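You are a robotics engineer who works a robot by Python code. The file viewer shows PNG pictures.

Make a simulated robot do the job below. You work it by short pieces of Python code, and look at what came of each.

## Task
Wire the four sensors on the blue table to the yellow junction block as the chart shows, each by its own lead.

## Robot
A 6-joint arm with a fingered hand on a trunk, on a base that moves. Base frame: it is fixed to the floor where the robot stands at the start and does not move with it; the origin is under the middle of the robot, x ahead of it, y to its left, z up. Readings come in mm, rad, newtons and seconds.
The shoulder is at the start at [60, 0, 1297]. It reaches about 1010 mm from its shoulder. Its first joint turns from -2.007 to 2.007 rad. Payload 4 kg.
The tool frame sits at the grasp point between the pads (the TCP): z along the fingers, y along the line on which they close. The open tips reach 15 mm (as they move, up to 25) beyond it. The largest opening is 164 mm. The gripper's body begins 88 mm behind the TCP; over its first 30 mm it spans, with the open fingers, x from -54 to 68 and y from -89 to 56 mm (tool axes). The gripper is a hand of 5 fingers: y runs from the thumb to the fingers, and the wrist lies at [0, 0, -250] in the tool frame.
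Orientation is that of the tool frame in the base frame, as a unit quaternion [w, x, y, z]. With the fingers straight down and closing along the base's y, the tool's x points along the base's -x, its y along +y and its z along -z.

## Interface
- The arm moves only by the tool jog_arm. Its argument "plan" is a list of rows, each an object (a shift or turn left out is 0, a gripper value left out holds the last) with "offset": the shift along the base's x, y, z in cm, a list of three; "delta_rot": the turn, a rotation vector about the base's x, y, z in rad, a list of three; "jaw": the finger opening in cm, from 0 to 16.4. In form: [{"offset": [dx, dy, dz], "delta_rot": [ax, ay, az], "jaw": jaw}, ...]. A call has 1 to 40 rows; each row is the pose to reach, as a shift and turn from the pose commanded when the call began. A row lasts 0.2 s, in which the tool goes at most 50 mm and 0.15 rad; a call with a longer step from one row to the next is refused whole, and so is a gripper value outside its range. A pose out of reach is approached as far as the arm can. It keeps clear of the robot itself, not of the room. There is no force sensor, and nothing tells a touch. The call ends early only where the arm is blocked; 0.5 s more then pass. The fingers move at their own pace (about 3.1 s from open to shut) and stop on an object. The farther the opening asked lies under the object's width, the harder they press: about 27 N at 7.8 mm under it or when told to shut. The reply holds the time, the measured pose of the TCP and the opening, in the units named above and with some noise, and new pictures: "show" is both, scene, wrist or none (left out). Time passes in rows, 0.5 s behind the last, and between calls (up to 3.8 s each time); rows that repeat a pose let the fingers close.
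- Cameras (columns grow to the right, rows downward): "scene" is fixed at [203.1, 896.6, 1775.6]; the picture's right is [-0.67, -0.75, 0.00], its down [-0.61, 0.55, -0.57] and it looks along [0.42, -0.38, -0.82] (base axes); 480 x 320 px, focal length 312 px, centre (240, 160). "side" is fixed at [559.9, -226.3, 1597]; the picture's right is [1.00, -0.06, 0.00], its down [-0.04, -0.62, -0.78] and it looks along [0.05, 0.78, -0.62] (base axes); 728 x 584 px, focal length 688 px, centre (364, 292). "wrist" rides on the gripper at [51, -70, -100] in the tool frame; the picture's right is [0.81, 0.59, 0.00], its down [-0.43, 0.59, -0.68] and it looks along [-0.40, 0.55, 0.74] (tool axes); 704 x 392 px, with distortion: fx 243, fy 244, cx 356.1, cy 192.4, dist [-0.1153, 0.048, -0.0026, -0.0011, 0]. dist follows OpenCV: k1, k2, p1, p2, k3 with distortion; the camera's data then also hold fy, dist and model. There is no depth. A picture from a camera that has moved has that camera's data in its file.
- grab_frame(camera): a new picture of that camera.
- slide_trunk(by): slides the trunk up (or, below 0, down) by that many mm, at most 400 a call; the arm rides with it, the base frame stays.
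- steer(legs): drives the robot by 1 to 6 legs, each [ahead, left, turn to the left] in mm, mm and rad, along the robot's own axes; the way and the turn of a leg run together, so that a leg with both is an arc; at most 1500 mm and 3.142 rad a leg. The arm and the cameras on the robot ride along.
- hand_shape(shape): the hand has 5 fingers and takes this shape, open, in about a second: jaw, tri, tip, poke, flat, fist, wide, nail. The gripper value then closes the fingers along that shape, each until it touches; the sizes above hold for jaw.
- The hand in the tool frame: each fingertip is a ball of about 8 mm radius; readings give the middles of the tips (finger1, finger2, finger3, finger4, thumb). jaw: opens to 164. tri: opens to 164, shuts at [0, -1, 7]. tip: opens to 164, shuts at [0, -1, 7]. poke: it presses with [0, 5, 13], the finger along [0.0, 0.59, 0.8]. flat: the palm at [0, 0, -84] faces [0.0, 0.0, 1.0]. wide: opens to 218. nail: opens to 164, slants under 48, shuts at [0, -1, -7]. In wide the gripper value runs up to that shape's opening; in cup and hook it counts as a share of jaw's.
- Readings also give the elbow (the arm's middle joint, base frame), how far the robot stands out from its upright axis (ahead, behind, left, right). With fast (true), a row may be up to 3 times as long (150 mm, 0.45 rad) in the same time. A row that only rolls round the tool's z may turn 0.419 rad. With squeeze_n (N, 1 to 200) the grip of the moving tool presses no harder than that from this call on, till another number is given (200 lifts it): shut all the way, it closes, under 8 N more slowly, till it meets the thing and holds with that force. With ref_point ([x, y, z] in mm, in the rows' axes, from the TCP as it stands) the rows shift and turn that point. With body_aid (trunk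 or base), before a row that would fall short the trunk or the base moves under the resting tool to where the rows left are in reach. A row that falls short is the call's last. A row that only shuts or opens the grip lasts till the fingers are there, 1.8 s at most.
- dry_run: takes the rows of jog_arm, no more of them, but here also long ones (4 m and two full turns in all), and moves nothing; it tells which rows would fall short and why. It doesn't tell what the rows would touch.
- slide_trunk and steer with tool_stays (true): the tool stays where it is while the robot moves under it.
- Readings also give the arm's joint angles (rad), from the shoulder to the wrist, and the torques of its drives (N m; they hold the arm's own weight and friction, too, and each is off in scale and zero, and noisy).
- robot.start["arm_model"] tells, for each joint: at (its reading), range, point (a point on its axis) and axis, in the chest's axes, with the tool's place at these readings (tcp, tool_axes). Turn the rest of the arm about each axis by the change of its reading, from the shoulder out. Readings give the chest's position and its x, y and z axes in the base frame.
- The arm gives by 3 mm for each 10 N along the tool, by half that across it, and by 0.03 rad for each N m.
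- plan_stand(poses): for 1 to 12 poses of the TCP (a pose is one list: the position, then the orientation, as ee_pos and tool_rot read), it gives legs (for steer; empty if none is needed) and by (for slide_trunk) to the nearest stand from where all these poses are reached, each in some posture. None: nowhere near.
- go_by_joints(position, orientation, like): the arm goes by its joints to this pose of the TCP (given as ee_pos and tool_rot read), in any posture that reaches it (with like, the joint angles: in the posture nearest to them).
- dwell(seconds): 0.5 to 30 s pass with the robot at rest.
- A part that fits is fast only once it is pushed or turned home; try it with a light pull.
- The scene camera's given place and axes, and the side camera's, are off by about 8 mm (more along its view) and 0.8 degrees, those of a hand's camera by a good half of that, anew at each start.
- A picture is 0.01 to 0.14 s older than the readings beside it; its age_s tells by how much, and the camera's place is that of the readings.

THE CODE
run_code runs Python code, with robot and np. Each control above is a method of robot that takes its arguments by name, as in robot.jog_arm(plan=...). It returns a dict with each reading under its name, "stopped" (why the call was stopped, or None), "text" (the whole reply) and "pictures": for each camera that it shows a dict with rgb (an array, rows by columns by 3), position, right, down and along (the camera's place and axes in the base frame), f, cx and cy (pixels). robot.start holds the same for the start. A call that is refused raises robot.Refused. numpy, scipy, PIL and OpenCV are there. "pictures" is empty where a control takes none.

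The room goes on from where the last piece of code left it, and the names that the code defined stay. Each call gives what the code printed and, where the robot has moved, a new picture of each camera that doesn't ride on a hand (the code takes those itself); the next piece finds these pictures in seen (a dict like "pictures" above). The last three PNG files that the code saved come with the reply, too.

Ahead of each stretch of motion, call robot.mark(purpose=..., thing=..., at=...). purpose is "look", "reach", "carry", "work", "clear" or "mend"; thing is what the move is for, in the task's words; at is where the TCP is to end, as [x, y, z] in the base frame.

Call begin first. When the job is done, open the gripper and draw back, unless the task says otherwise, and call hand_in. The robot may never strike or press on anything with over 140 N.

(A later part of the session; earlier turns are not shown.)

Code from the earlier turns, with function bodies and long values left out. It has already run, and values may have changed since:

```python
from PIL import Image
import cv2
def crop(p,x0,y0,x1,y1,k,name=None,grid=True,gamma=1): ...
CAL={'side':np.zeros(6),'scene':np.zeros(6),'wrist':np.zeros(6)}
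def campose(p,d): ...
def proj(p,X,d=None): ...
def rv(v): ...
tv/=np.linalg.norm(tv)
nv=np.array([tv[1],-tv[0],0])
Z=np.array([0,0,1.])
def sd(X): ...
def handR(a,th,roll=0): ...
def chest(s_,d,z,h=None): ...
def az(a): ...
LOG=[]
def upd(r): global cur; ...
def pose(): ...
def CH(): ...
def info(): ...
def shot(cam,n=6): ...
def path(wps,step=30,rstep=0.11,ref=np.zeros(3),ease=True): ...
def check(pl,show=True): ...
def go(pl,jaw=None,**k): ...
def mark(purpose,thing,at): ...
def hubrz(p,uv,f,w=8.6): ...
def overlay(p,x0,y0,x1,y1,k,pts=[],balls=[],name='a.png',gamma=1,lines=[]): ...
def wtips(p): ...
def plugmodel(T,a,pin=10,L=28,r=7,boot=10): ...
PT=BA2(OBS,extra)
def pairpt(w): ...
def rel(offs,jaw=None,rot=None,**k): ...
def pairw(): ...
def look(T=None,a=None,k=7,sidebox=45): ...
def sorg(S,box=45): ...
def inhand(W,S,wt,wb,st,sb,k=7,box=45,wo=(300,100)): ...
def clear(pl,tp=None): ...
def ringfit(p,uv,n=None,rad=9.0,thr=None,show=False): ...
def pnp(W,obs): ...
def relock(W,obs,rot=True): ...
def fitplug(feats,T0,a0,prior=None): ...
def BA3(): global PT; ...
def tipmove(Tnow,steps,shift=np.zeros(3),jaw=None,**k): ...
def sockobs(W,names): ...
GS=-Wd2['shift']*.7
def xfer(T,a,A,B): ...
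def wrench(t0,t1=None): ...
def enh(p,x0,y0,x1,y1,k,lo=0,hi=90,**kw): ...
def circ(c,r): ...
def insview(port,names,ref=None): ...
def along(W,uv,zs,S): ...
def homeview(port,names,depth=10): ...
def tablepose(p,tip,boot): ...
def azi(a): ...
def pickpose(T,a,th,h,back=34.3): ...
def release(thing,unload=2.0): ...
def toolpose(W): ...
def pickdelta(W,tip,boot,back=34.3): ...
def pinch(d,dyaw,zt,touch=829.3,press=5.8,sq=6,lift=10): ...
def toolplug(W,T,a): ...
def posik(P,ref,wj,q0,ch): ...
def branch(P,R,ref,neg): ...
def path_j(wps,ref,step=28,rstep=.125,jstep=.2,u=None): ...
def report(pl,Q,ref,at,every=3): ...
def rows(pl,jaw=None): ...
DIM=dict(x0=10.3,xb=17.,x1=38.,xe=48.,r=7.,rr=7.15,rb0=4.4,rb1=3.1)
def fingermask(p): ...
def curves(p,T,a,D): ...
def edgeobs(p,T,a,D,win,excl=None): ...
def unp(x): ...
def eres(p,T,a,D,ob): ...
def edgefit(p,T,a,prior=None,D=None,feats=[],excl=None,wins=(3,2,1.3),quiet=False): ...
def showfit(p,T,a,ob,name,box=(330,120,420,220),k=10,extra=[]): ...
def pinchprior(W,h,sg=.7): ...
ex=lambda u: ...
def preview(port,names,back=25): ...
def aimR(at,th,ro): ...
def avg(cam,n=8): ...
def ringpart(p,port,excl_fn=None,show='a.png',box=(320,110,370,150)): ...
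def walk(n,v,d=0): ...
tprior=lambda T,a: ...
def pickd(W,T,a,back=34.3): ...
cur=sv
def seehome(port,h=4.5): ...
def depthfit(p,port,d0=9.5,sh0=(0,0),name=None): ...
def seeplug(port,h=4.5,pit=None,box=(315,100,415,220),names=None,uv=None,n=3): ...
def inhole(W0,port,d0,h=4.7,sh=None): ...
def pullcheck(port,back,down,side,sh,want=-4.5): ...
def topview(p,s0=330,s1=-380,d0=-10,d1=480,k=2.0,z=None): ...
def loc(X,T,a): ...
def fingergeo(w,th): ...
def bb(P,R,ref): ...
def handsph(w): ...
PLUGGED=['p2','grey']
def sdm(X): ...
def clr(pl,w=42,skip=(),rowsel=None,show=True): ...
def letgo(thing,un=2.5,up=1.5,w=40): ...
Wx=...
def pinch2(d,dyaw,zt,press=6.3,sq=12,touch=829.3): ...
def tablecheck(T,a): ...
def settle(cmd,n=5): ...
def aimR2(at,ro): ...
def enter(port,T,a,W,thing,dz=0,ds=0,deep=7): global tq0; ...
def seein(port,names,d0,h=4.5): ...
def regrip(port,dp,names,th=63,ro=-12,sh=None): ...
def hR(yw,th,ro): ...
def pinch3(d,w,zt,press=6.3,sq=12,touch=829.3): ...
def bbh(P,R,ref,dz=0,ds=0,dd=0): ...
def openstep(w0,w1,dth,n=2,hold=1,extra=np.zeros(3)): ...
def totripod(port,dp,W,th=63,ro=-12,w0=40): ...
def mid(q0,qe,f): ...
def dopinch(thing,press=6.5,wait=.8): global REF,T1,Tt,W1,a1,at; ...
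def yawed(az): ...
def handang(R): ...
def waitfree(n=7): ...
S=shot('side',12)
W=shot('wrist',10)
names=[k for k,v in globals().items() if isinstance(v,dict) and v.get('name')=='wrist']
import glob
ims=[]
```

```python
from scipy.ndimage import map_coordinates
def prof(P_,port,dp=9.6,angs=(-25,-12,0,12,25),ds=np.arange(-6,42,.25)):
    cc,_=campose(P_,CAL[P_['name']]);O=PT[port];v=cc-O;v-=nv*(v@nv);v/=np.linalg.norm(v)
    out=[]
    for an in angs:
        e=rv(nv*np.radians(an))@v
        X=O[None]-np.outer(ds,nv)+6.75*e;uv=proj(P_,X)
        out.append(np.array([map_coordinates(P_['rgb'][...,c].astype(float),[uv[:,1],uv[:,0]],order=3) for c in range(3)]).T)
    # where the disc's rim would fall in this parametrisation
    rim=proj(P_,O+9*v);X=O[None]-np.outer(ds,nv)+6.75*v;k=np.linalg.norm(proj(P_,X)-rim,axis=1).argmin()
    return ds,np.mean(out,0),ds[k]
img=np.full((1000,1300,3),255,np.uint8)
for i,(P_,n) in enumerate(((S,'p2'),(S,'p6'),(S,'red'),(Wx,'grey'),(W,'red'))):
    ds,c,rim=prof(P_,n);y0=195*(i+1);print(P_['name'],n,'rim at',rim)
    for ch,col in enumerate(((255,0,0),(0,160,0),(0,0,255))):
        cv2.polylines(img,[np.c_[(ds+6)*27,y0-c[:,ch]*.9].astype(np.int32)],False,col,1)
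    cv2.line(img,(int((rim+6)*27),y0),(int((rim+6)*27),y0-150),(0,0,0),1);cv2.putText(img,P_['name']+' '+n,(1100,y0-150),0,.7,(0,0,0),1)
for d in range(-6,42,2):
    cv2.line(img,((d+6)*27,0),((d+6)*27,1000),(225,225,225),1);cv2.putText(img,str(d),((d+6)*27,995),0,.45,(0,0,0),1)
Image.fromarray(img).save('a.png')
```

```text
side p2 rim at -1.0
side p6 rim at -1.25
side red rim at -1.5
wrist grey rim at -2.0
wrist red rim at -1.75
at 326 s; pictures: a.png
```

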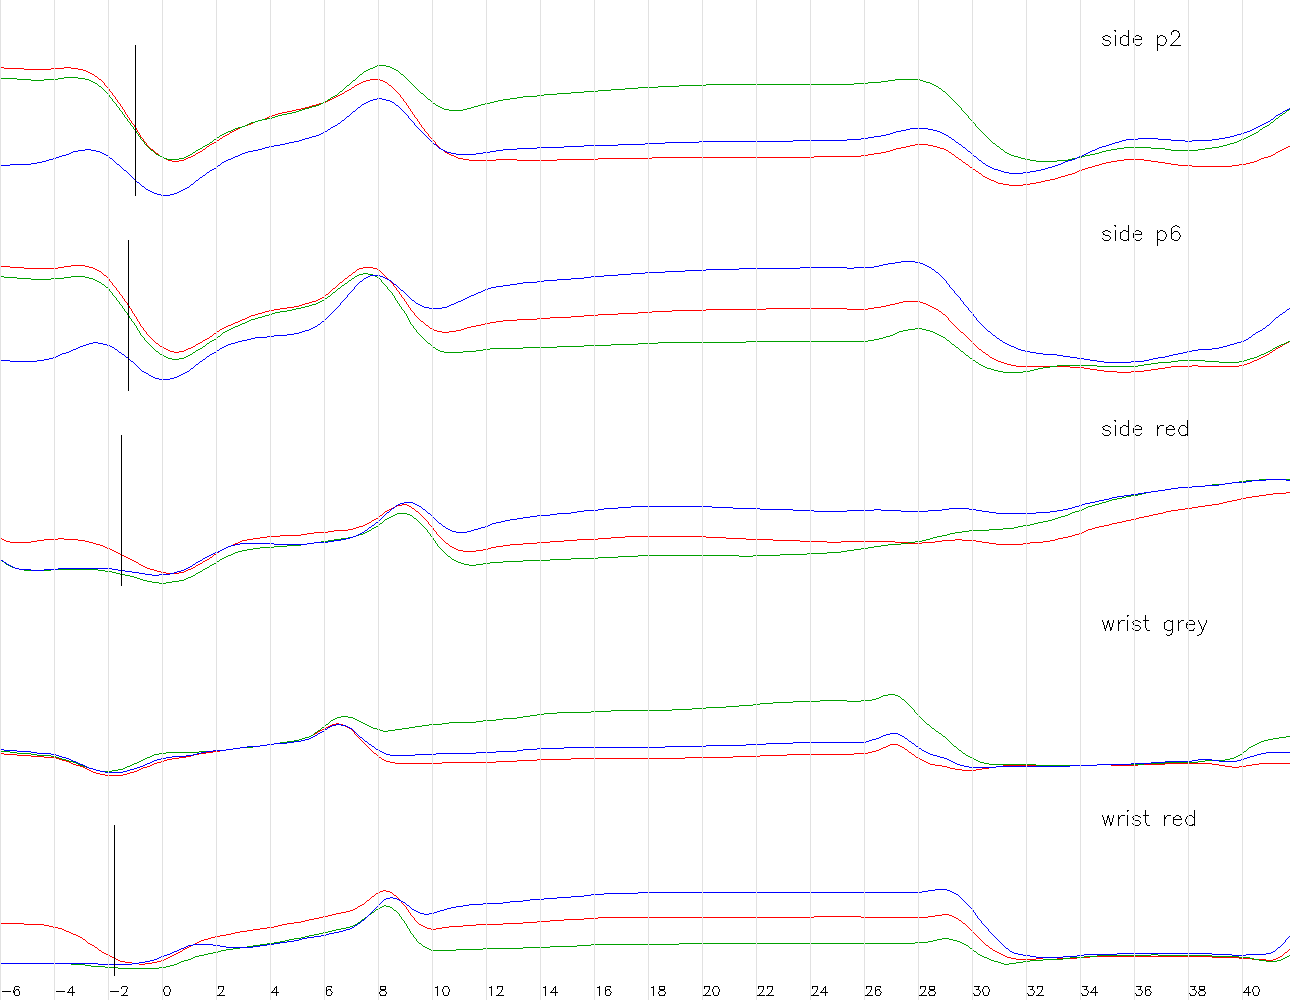

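```python
mark('mend','purple lead plug in GATE SWITCH',pose()[0]+2.4*tv-2.3*Z+2*nv)
c=2.4*tv-2.3*Z
rel([c*.5,c,c,c],jaw=[33,26,18,0],squeeze_n=20)
tq0=np.array(cur['joint torques'])
W,S,dp=seein('red',None,8.5)
print([ (sd(x)-sd(PT['red'])).round(1) for x in wtips(W)])
```

```text
t 328.6 stopped None tcp [916.8 260.5 870.6] sd [-327.58   28.48  870.6 ] w 11.6 q [ 24.  49.   0. 113. -24. -47. 169.] 
 tips [[103.7, -33.5, -2.6], [9.9, 12.2, 5.6], [-9.7, 11.9, 5.4], [-102.8, -33.1, -2.6], [0.3, -9.1, 5.7]] 
 torq [-0.42, -23.0, 0.89, -5.97, 0.11, -0.95, -0.07]
red depth 8.85 shift [1.09 0.19] n 19 8 rms 0.12
relock [ 0.03  0.56  0.22  0.32 -0.08  0.17] 0.002035521212008007
pair by picture [-1.91 31.27 -5.11]
[array([-87. ,   9.2,  67.4]), array([-11.3,  29. ,  -2.2]), array([ 7.5, 30.5, -7.5]), array([110. ,  24.7,   7.3]), array([ 4.1, 20.2, 13.1])]
at 329 s; pictures: scene, side, a.png, b.png
```

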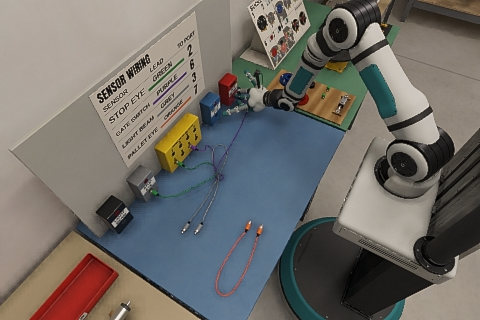

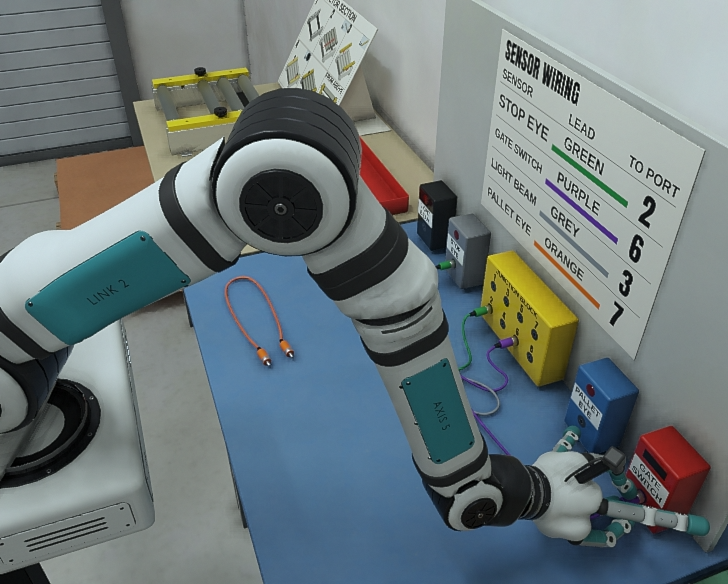

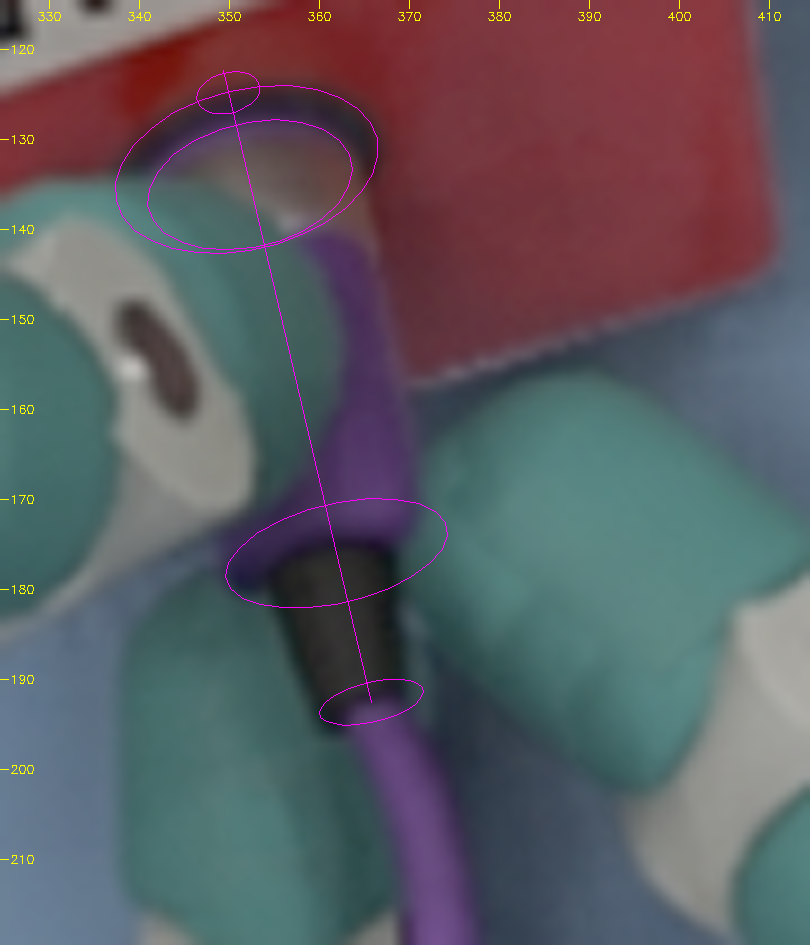

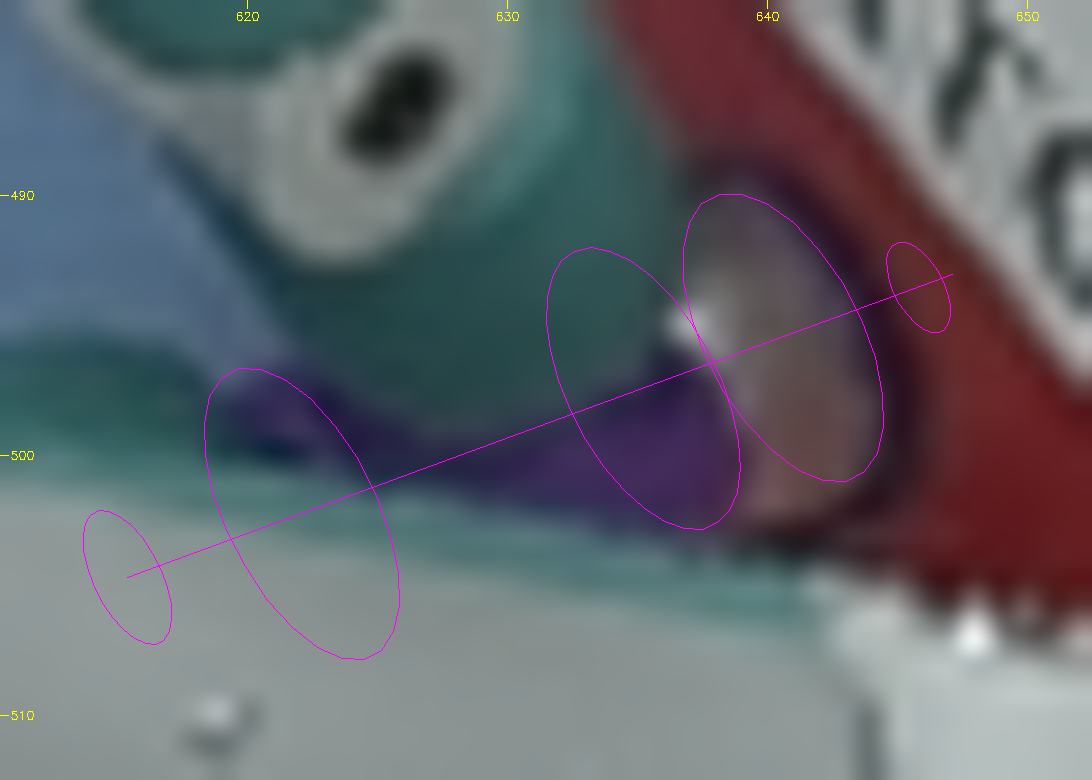

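```python
mark('work','purple lead plug into GATE SWITCH',pose()[0]+3*nv)
rel([3*nv-.7*tv+.2*Z,6.5*nv-.9*tv+.6*Z,10*nv-1*tv+1*Z,12*nv-1*tv+1.3*Z]);wrench(tq0)
W,S,dp=seein('red',None,9.7)
print([ (sd(x)-sd(PT['red'])).round(1) for x in wtips(W)])
def hl(P_,n,angs=(-25,-12,0,12,25)):
    ds,c,rim=prof(P_,n,angs=angs);g=c[:,1] if n not in('p2','grey') else c[:,0]
    m=(ds>5)&(ds<13);gr=np.gradient(g);k=np.where(m)[0][gr[m].argmin()]
    r=c[:,0];m2=(ds>-5)&(ds<1);gr2=np.gradient(r);k2=np.where(m2)[0][gr2[m2].argmin()]
    return ds[k],ds[k2]-rim,ds[k]-(ds[k2]-rim)
print([ (n,hl(S,n)) for n in('p2','p6')],hl(S,'red',(20,30,40)),hl(S,'red',(-20,-30,-40)))
```

```text
t 329.9 stopped None tcp [923.6 262.7 873.3] sd [-327.46   21.33  873.3 ] w 12.5 q [ 23.  50.   0. 111. -24. -46. 170.] 
 tips [[99.5, -32.2, 0.0], [11.4, 12.0, 7.5], [-11.2, 10.5, 6.0], [-89.2, -28.9, 5.1], [0.3, -4.1, 2.1]] 
 torq [-1.55, -21.87, 0.75, -8.91, 0.47, -0.65, -0.13]
force by hand: push 12.6 left -2.7 up -7.9
red depth 7.79 shift [ 0.87 -2.74] n 17 4 rms 0.16
relock [-1.33  0.55 -0.6   0.18  0.85  0.37] 0.004929014265400156
pair by picture [-1.87 22.49 -2.92]
[array([-83.4,   0.5,  66.5]), array([-12.6,  20. ,   0.3]), array([ 9.5, 22.4, -4.3]), array([95.4, 11.5,  7. ]), array([ 3. , 18.5, 13.1])]
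[('p2', (np.float64(9.25), np.float64(-0.25), np.float64(9.5))), ('p6', (np.float64(9.0), np.float64(0.0), np.float64(9.0)))] (np.float64(8.5), np.float64(0.0), np.float64(8.5)) (np.float64(6.75), np.float64(-0.25), np.float64(7.0))
at 330 s; pictures: scene, side, a.png, b.png
```

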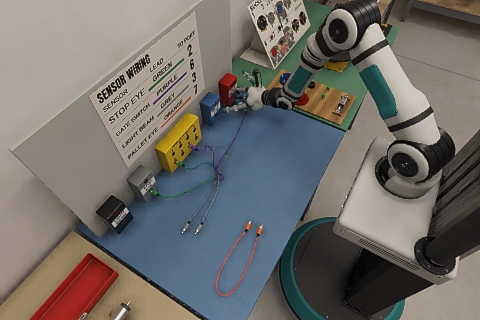

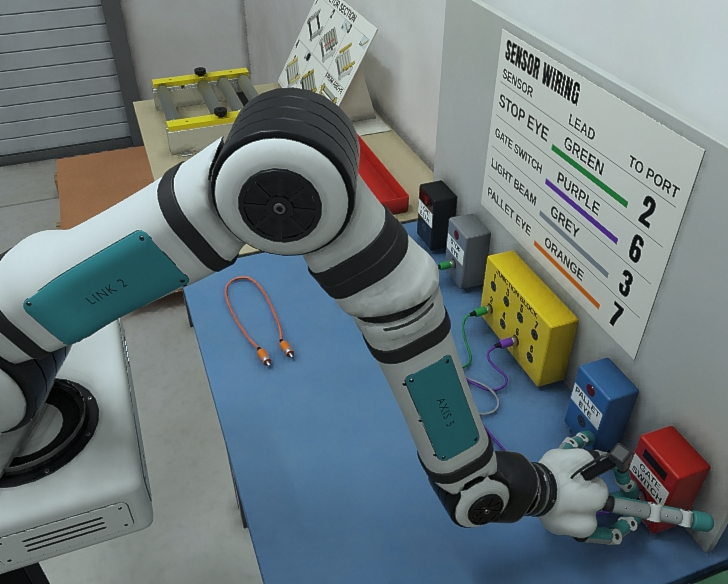

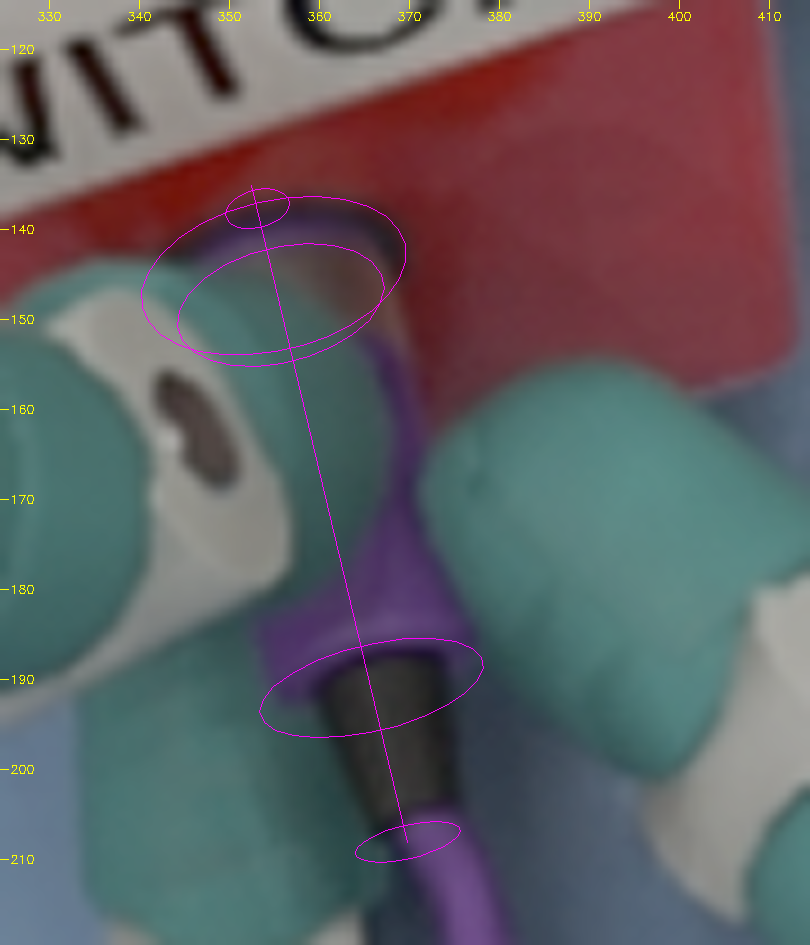

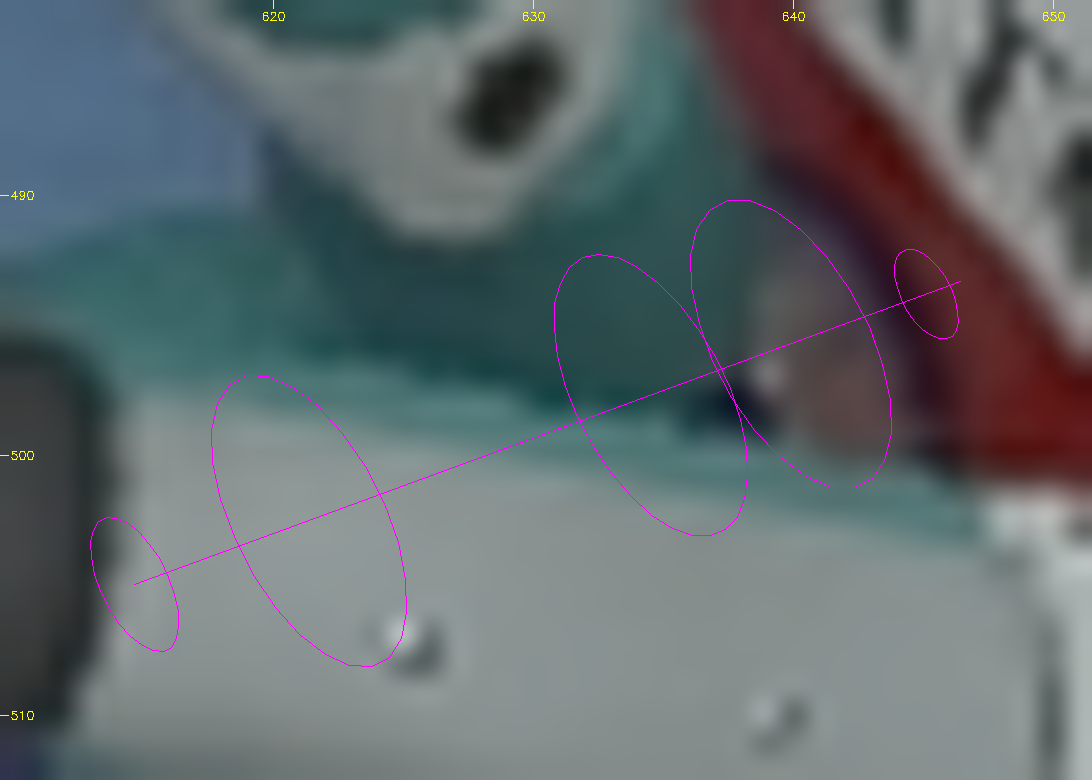

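```python
rel([-3*nv,-6.5*nv,-8.5*nv]);F=wrench(tq0)@nv
W,S,dp=seein('red',None,10)
print([ (sd(x)-sd(PT['red'])).round(1) for x in wtips(W)])
S=shot('side',10)
print([ (n,hl(S,n)) for n in('p2','p6')],hl(S,'red',(20,30,40)))
```

```text
t 330.9 stopped None tcp [922.1 262.  872. ] sd [-327.69   22.97  872.  ] w 12.0 q [ 23.  50.   0. 112. -24. -47. 169.] 
 tips [[99.5, -32.2, 0.0], [12.4, 11.1, 6.8], [-11.2, 10.1, 6.5], [-89.2, -28.9, 5.1], [0.3, -4.1, 2.1]] 
 torq [1.28, -20.3, 0.77, -3.57, 0.46, -0.07, -0.13]
force by hand: push -3.8 left -1.7 up -1.9
red depth 9.62 shift [ 0.09 -0.98] n 17 6 rms 0.07
relock [-0.46  0.08 -0.25 -0.    0.31  0.1 ] 0.0017706931341763266
pair by picture [-2.23 23.21 -2.37]
[array([-83.5,   2.7,  65.5]), array([-13.5,  21.8,   0.4]), array([ 9.3, 23.3, -5.5]), array([95.2, 12.9,  5.5]), array([ 2.8, 20.2, 11.8])]
[('p2', (np.float64(9.25), np.float64(-0.25), np.float64(9.5))), ('p6', (np.float64(9.0), np.float64(0.0), np.float64(9.0)))] (np.float64(8.5), np.float64(0.0), np.float64(8.5))
at 331 s; pictures: scene, side, a.png, b.png
```

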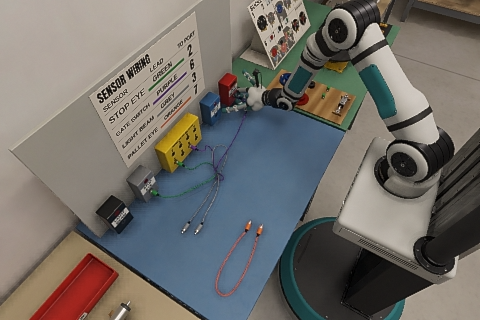

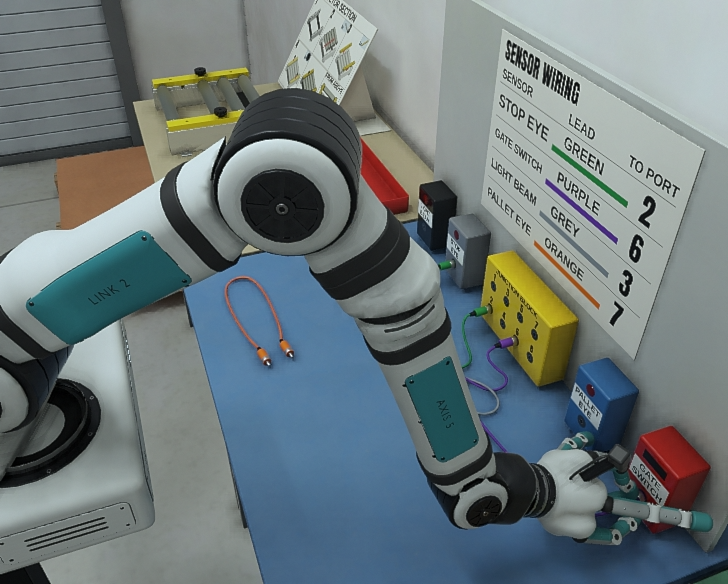

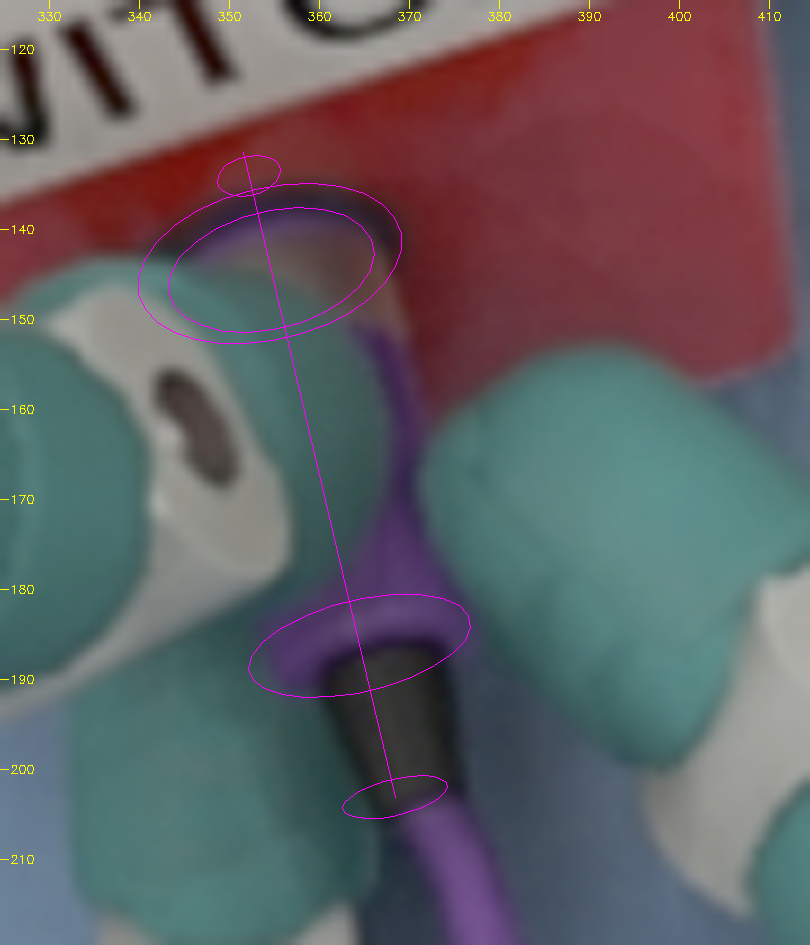

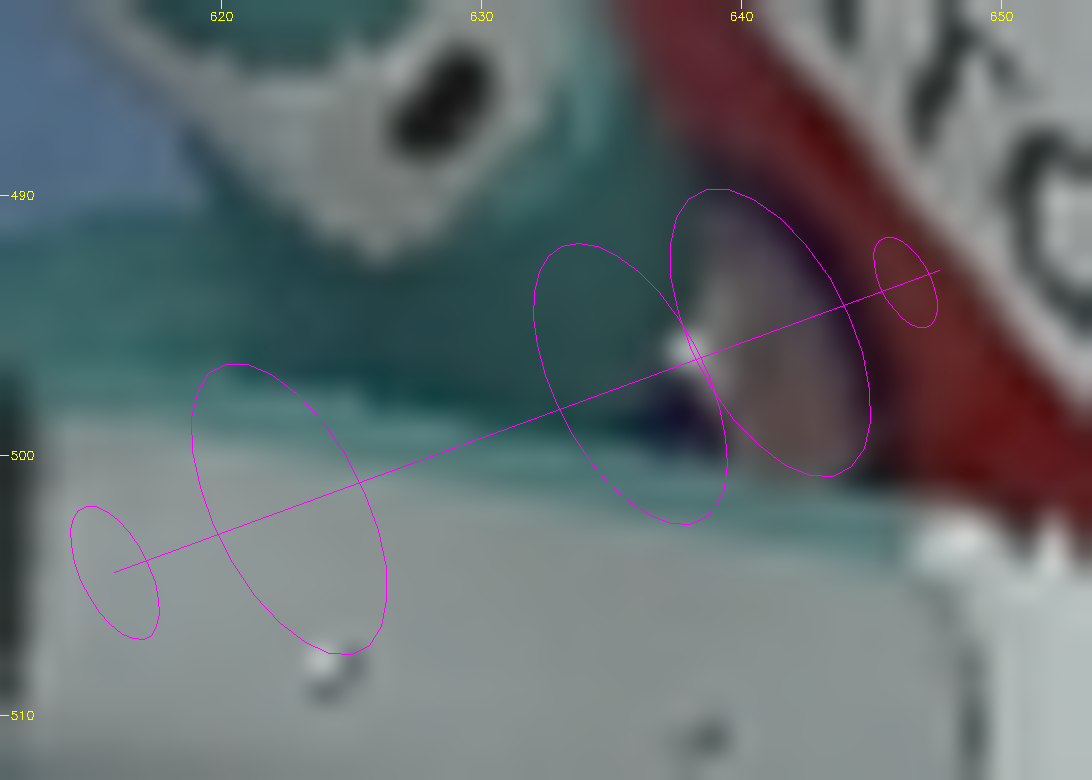

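```python
mark('clear','purple lead plug in GATE SWITCH',pose()[0]-8*nv)
c=3.5*nv+.6*tv
rel([c,c,c],jaw=[17,23,23],squeeze_n=1);wrench(tq0)
W,S,dp=seein('red',None,10)
print([ (sd(x)-sd(PT['red'])).round(1) for x in wtips(W)])
```

```text
t 332.1 stopped None tcp [922.5 260.7 869.7] sd [-329.05   22.96  869.7 ] w 24.1 q [ 23.  50.   0. 112. -24. -46. 169.] 
 tips [[112.6, -37.1, -11.1], [11.3, 16.1, 7.6], [-10.9, 16.5, 5.1], [-113.0, -35.4, -11.5], [0.1, -19.6, 6.0]] 
 torq [-1.5, -23.04, 0.74, -6.55, 0.15, -1.09, -0.04]
force by hand: push 3.1 left 0.2 up -1.3
red depth 8.62 shift [ 0.   -1.82] n 13 15 rms 0.19
relock [-0.85  0.06 -0.48 -0.05  0.56  0.16] 0.0032198534013048175
pair by picture [-3.74 25.5  -8.64]
[array([-95.4,   9.3,  75.8]), array([-15.3,  23.3,  -6.9]), array([  5.9,  27.3, -12.5]), array([119.5,  26.7,   9.5]), array([ 5.8,  9.9, 20.9])]
at 332 s; pictures: scene, side, a.png, b.png
```

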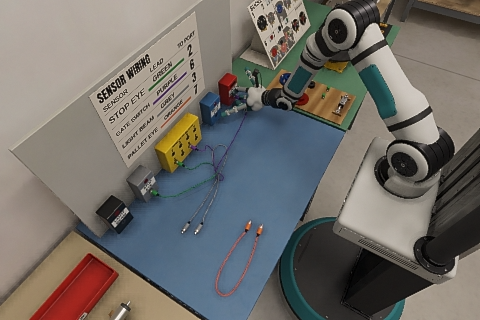

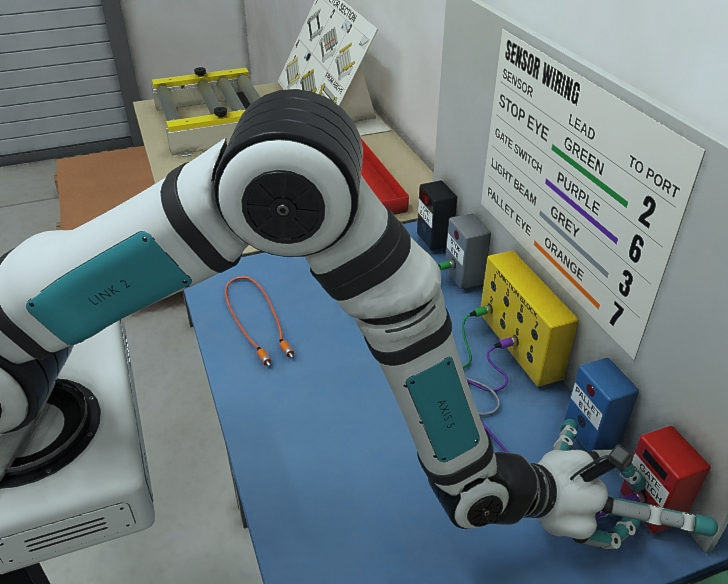

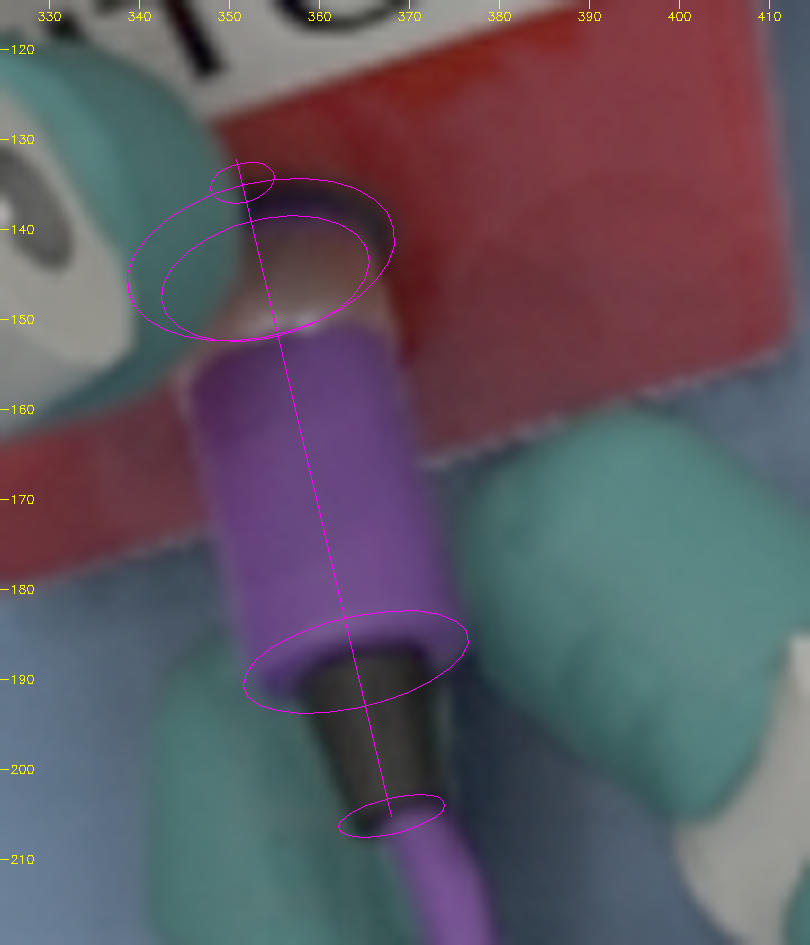

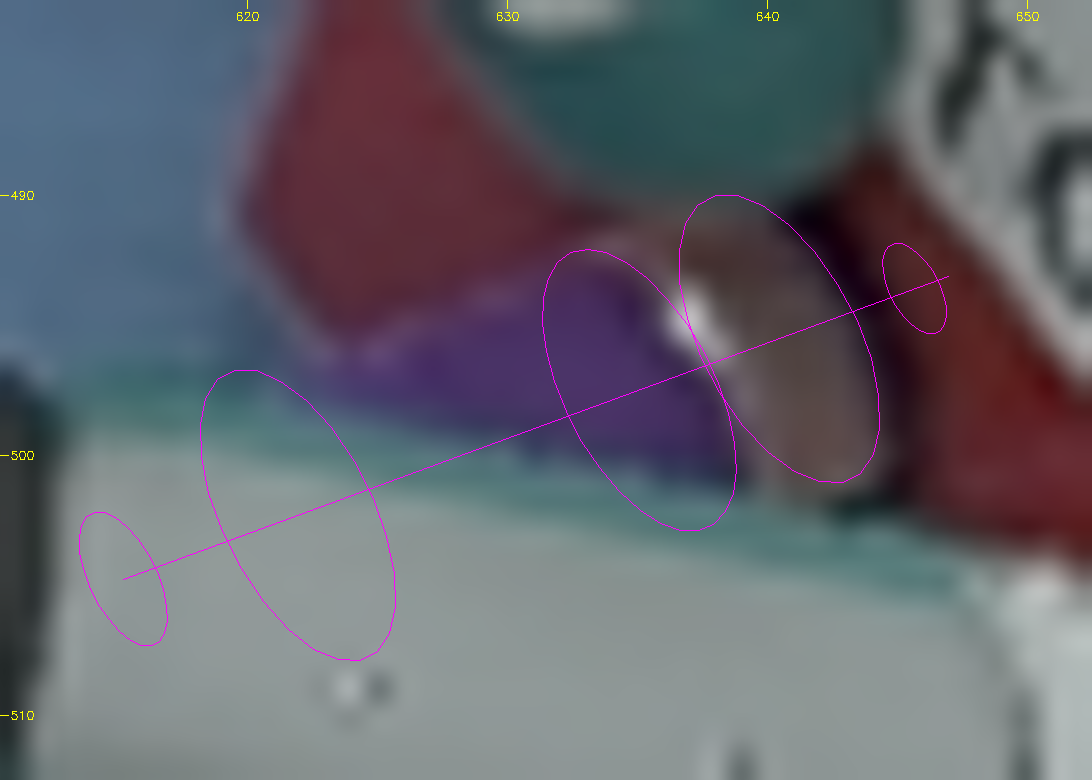

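```python
rel([-2.5*nv-.5*Z,-5.5*nv-.5*Z,-8*nv],jaw=[28,35,40],squeeze_n=1);wrench(tq0)
W=shot('wrist',12);S=shot('side',16);Wfree,Sfree=W,S
depthfit(W,'red',d0=9)
print([ (n,hl(S,n)) for n in('p2','p6','red')],hl(W,'red'),hl(Wx,'grey'))
ims=[]
for n in ['p2','p6','red']:
    H=PT[n]+9.6*nv;u,v=proj(S,H-18*nv).astype(int)
    ims.append(np.vstack([overlay(S,u-14,v-11,u+14,v+11,18,lines=plugmodel(H,nv)+[circ(H-18.2*nv,6.8),circ(PT[n],9)],name=None,gamma=.7),crop(S,u-14,v-11,u+14,v+11,18,gamma=.7)]))
Image.fromarray(np.hstack(ims)).save('a.png')
u,v=proj(W,PT['red']).astype(int);H=PT['red']+9.6*nv
overlay(W,u-25,v-16,u+30,v+74,12,gamma=.45,lines=plugmodel(H,nv)+[circ(H-18.2*nv,6.8),circ(PT['red'],9)],name='b.png')
```

```text
t 333.1 stopped None tcp [915.9 259.4 870.5] sd [-328.37   29.66  870.5 ] w 41.9 q [ 24.  49.   0. 113. -24. -47. 169.] 
 tips [[112.6, -37.1, -11.1], [16.8, 22.7, 6.9], [-17.8, 25.1, 6.2], [-113.9, -37.3, -11.1], [0.2, -29.1, 6.5]] 
 torq [-0.66, -22.27, 0.69, -5.12, -0.07, -0.71, -0.05]
force by hand: push -1.3 left 0.9 up -0.4
red depth 8.09 shift [-0.95 -1.7 ] n 21 15 rms 0.16
[('p2', (np.float64(9.25), np.float64(-0.25), np.float64(9.5))), ('p6', (np.float64(9.0), np.float64(0.0), np.float64(9.0))), ('red', (np.float64(10.25), np.float64(0.25), np.float64(10.0)))] (np.float64(8.75), np.float64(-1.5), np.float64(10.25)) (np.float64(7.5), np.float64(-1.0), np.float64(8.5))
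at 333 s; pictures: scene, side, a.png, b.png
```

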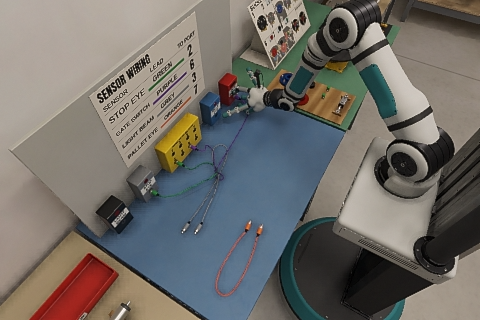

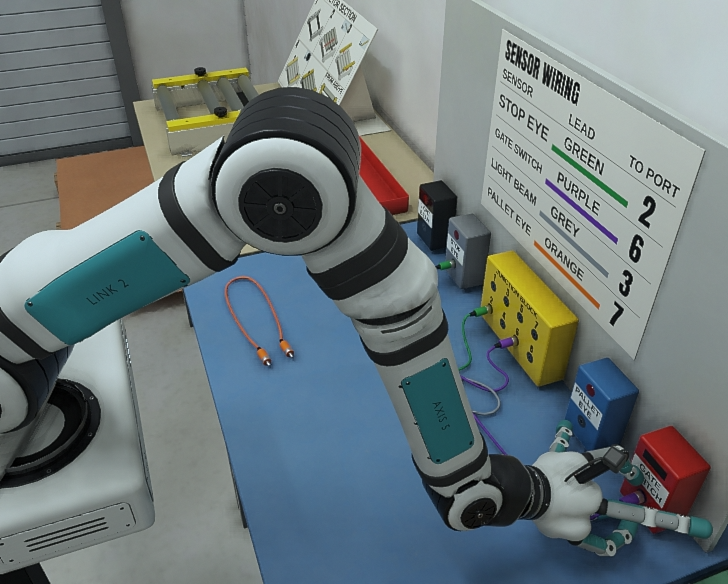

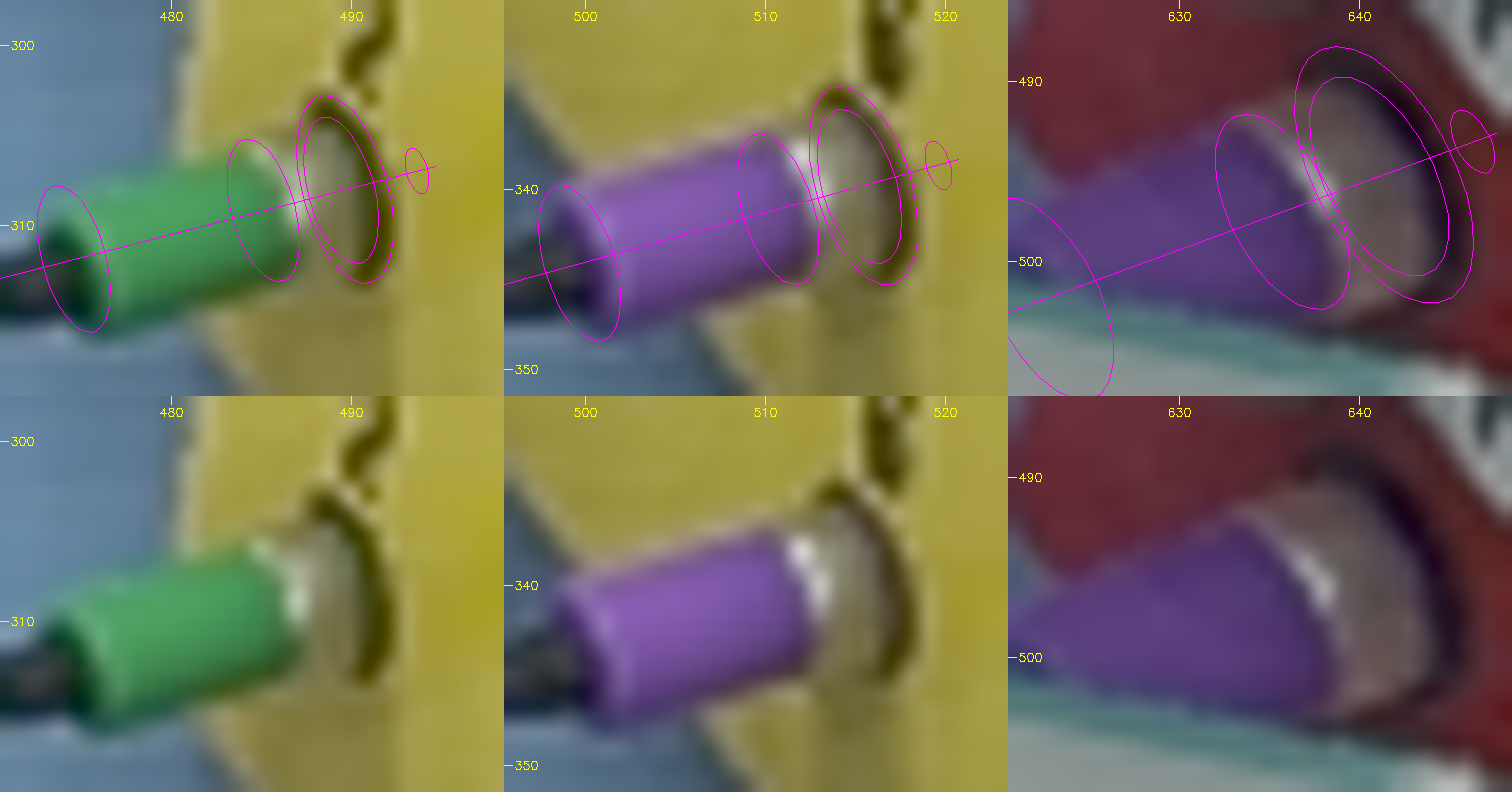

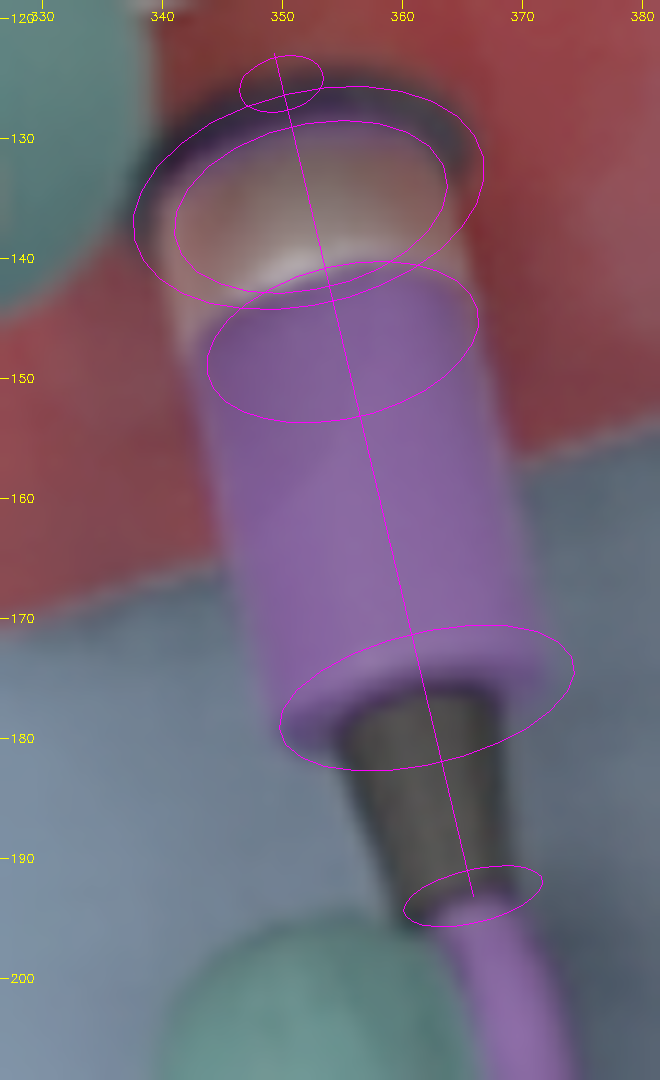

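```python
PLUGGED.append('red')
C=shot('scene',16)
crop(C,150,120,290,260,8,'a.png',gamma=.8)
```

```text
at 333 s; pictures: a.png
```

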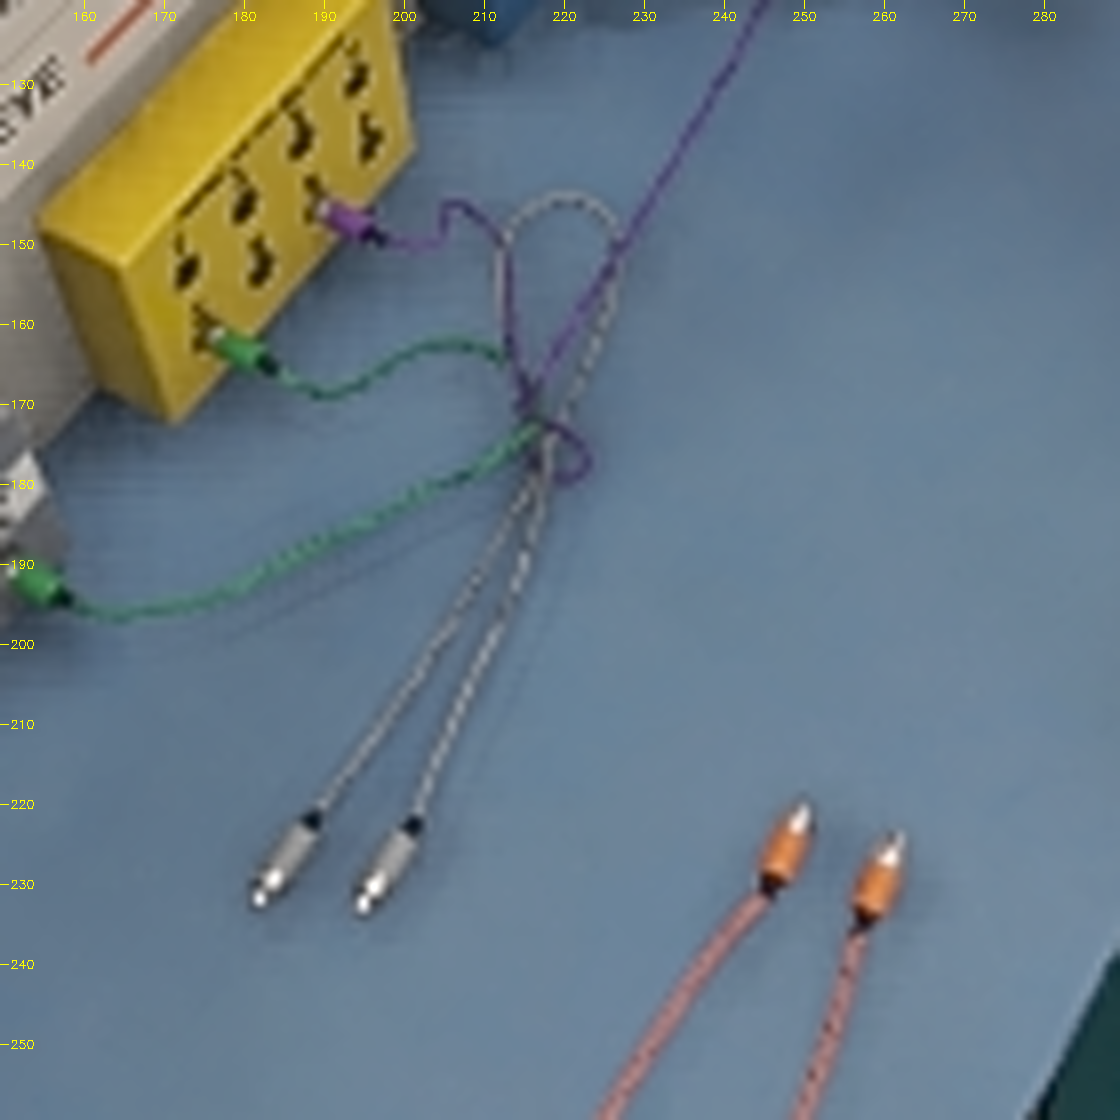

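```python
print(CAL.keys())
TY2,aY2=tablepose(C,(181.4,232.6),(189.2,221.2));TY1,aY1=tablepose(C,(194.4,233.6),(201.6,221.7))
Image.fromarray(topview(C,380,-380,-10,400,1.9)).save('a.png')
ref=pairpt(42)
for T,a in((TY2,aY2),(TY1,aY1)):
    P,R1=pickpose(T,a,49.5,13,34)
    for dz in(140,70,0,-60): print(dz,bbh(P,R1,ref,dz))
for n,ro in(('p3',-12),('p3',0),('black',0),('p7',0),('p7',-12),('blue',-12)):
    for th,off in((50,50),(66,22)):
        print(n,ro,th,[bbh(PT[n]-off*nv,hR(0,th,ro),pairpt(16),dz)[1] for dz in (140,0,-60)])
print(np.degrees(cur['joint angles']).round())
```

```text
dict_keys(['side', 'scene', 'wrist'])
tip [260.54 165.47 827.8 ] len 44.5 az rel 92.1
tip [241.63 203.29 827.8 ] len 45.4 az rel 94.3
140 [[-19, 69, 87, 85, 47, 32], [-19, 69, 87, -95, -47, -148]]
70 [[-19, 60, 94, 82, 47, 36], [-19, 60, 94, -98, -47, -144]]
0 [[-19, 50, 98, 78, 48, 43], [-19, 50, 98, -102, -48, -137]]
-60 [[-19, 43, 100, 74, 49, 49], [-19, 43, 100, -106, -49, -131]]
140 [[-18, 67, 94, 87, 48, 25], [-18, 67, 94, -93, -48, -155]]
70 [[-18, 57, 101, 84, 48, 30], [-18, 57, 101, -96, -48, -150]]
0 [[-18, 47, 105, 79, 49, 37], [-18, 47, 105, -101, -49, -143]]
-60 [[-18, 39, 108, 74, 50, 44], [-18, 39, 108, -106, -50, -136]]
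p3 -12 50 [[-23, 57, 106, 45, -38, 149], [-23, 36, 114, 59, -30, 132], [-23, 29, 115, 70, -27, 119]]
p3 -12 66 [[-23, 64, 104, 31, -56, 160], [-23, 43, 115, 36, -48, 153], [-23, 35, 117, 39, -43, 148]]
p3 0 50 [[-19, 55, 109, 26, -35, 171], [-19, 35, 117, 38, -25, 157], [-19, 27, 118, 50, -20, 144]]
p3 0 66 [[-20, 64, 106, 22, -56, 175], [-20, 42, 117, 26, -47, 170], [-20, 33, 119, 29, -41, 166]]
black 0 50 [[-47, 78, 64, 89, -34, 126], [-47, 60, 76, 97, -34, 115], [-47, 53, 78, 104, -35, 108]]
black 0 66 [[-47, 86, 58, 69, -46, 143], [-47, 66, 75, 72, -45, 138], [-47, 58, 79, 76, -44, 133]]
p7 0 50 [[-9, 54, 113, 12, -37, 176], [-9, 33, 121, 17, -24, 170], [-9, 24, 122, 24, -17, 163]]
p7 0 66 [[-9, 63, 109, 10, -58, 178], [-9, 41, 121, 12, -48, 176], [-9, 31, 123, 13, -41, 174]]
p7 -12 50 [[-13, 55, 111, 30, -39, 156], [-13, 34, 119, 41, -28, 142], [-13, 26, 120, 52, -23, 130]]
p7 -12 66 [[-12, 63, 108, 19, -59, 164], [-12, 41, 120, 22, -49, 159], [-12, 32, 122, 24, -43, 156]]
blue -12 50 [[4, 62, 109, 7, -42, 163], [4, 40, 120, 9, -31, 160], [4, 31, 122, 11, -24, 158]]
blue -12 66 [[6, 70, 104, -1, -61, 167], [6, 48, 118, -1, -53, 167], [6, 39, 122, -1, -47, 167]]
[ 24.  49.   0. 113. -24. -47. 169.]
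at 333 s; pictures: a.png
```

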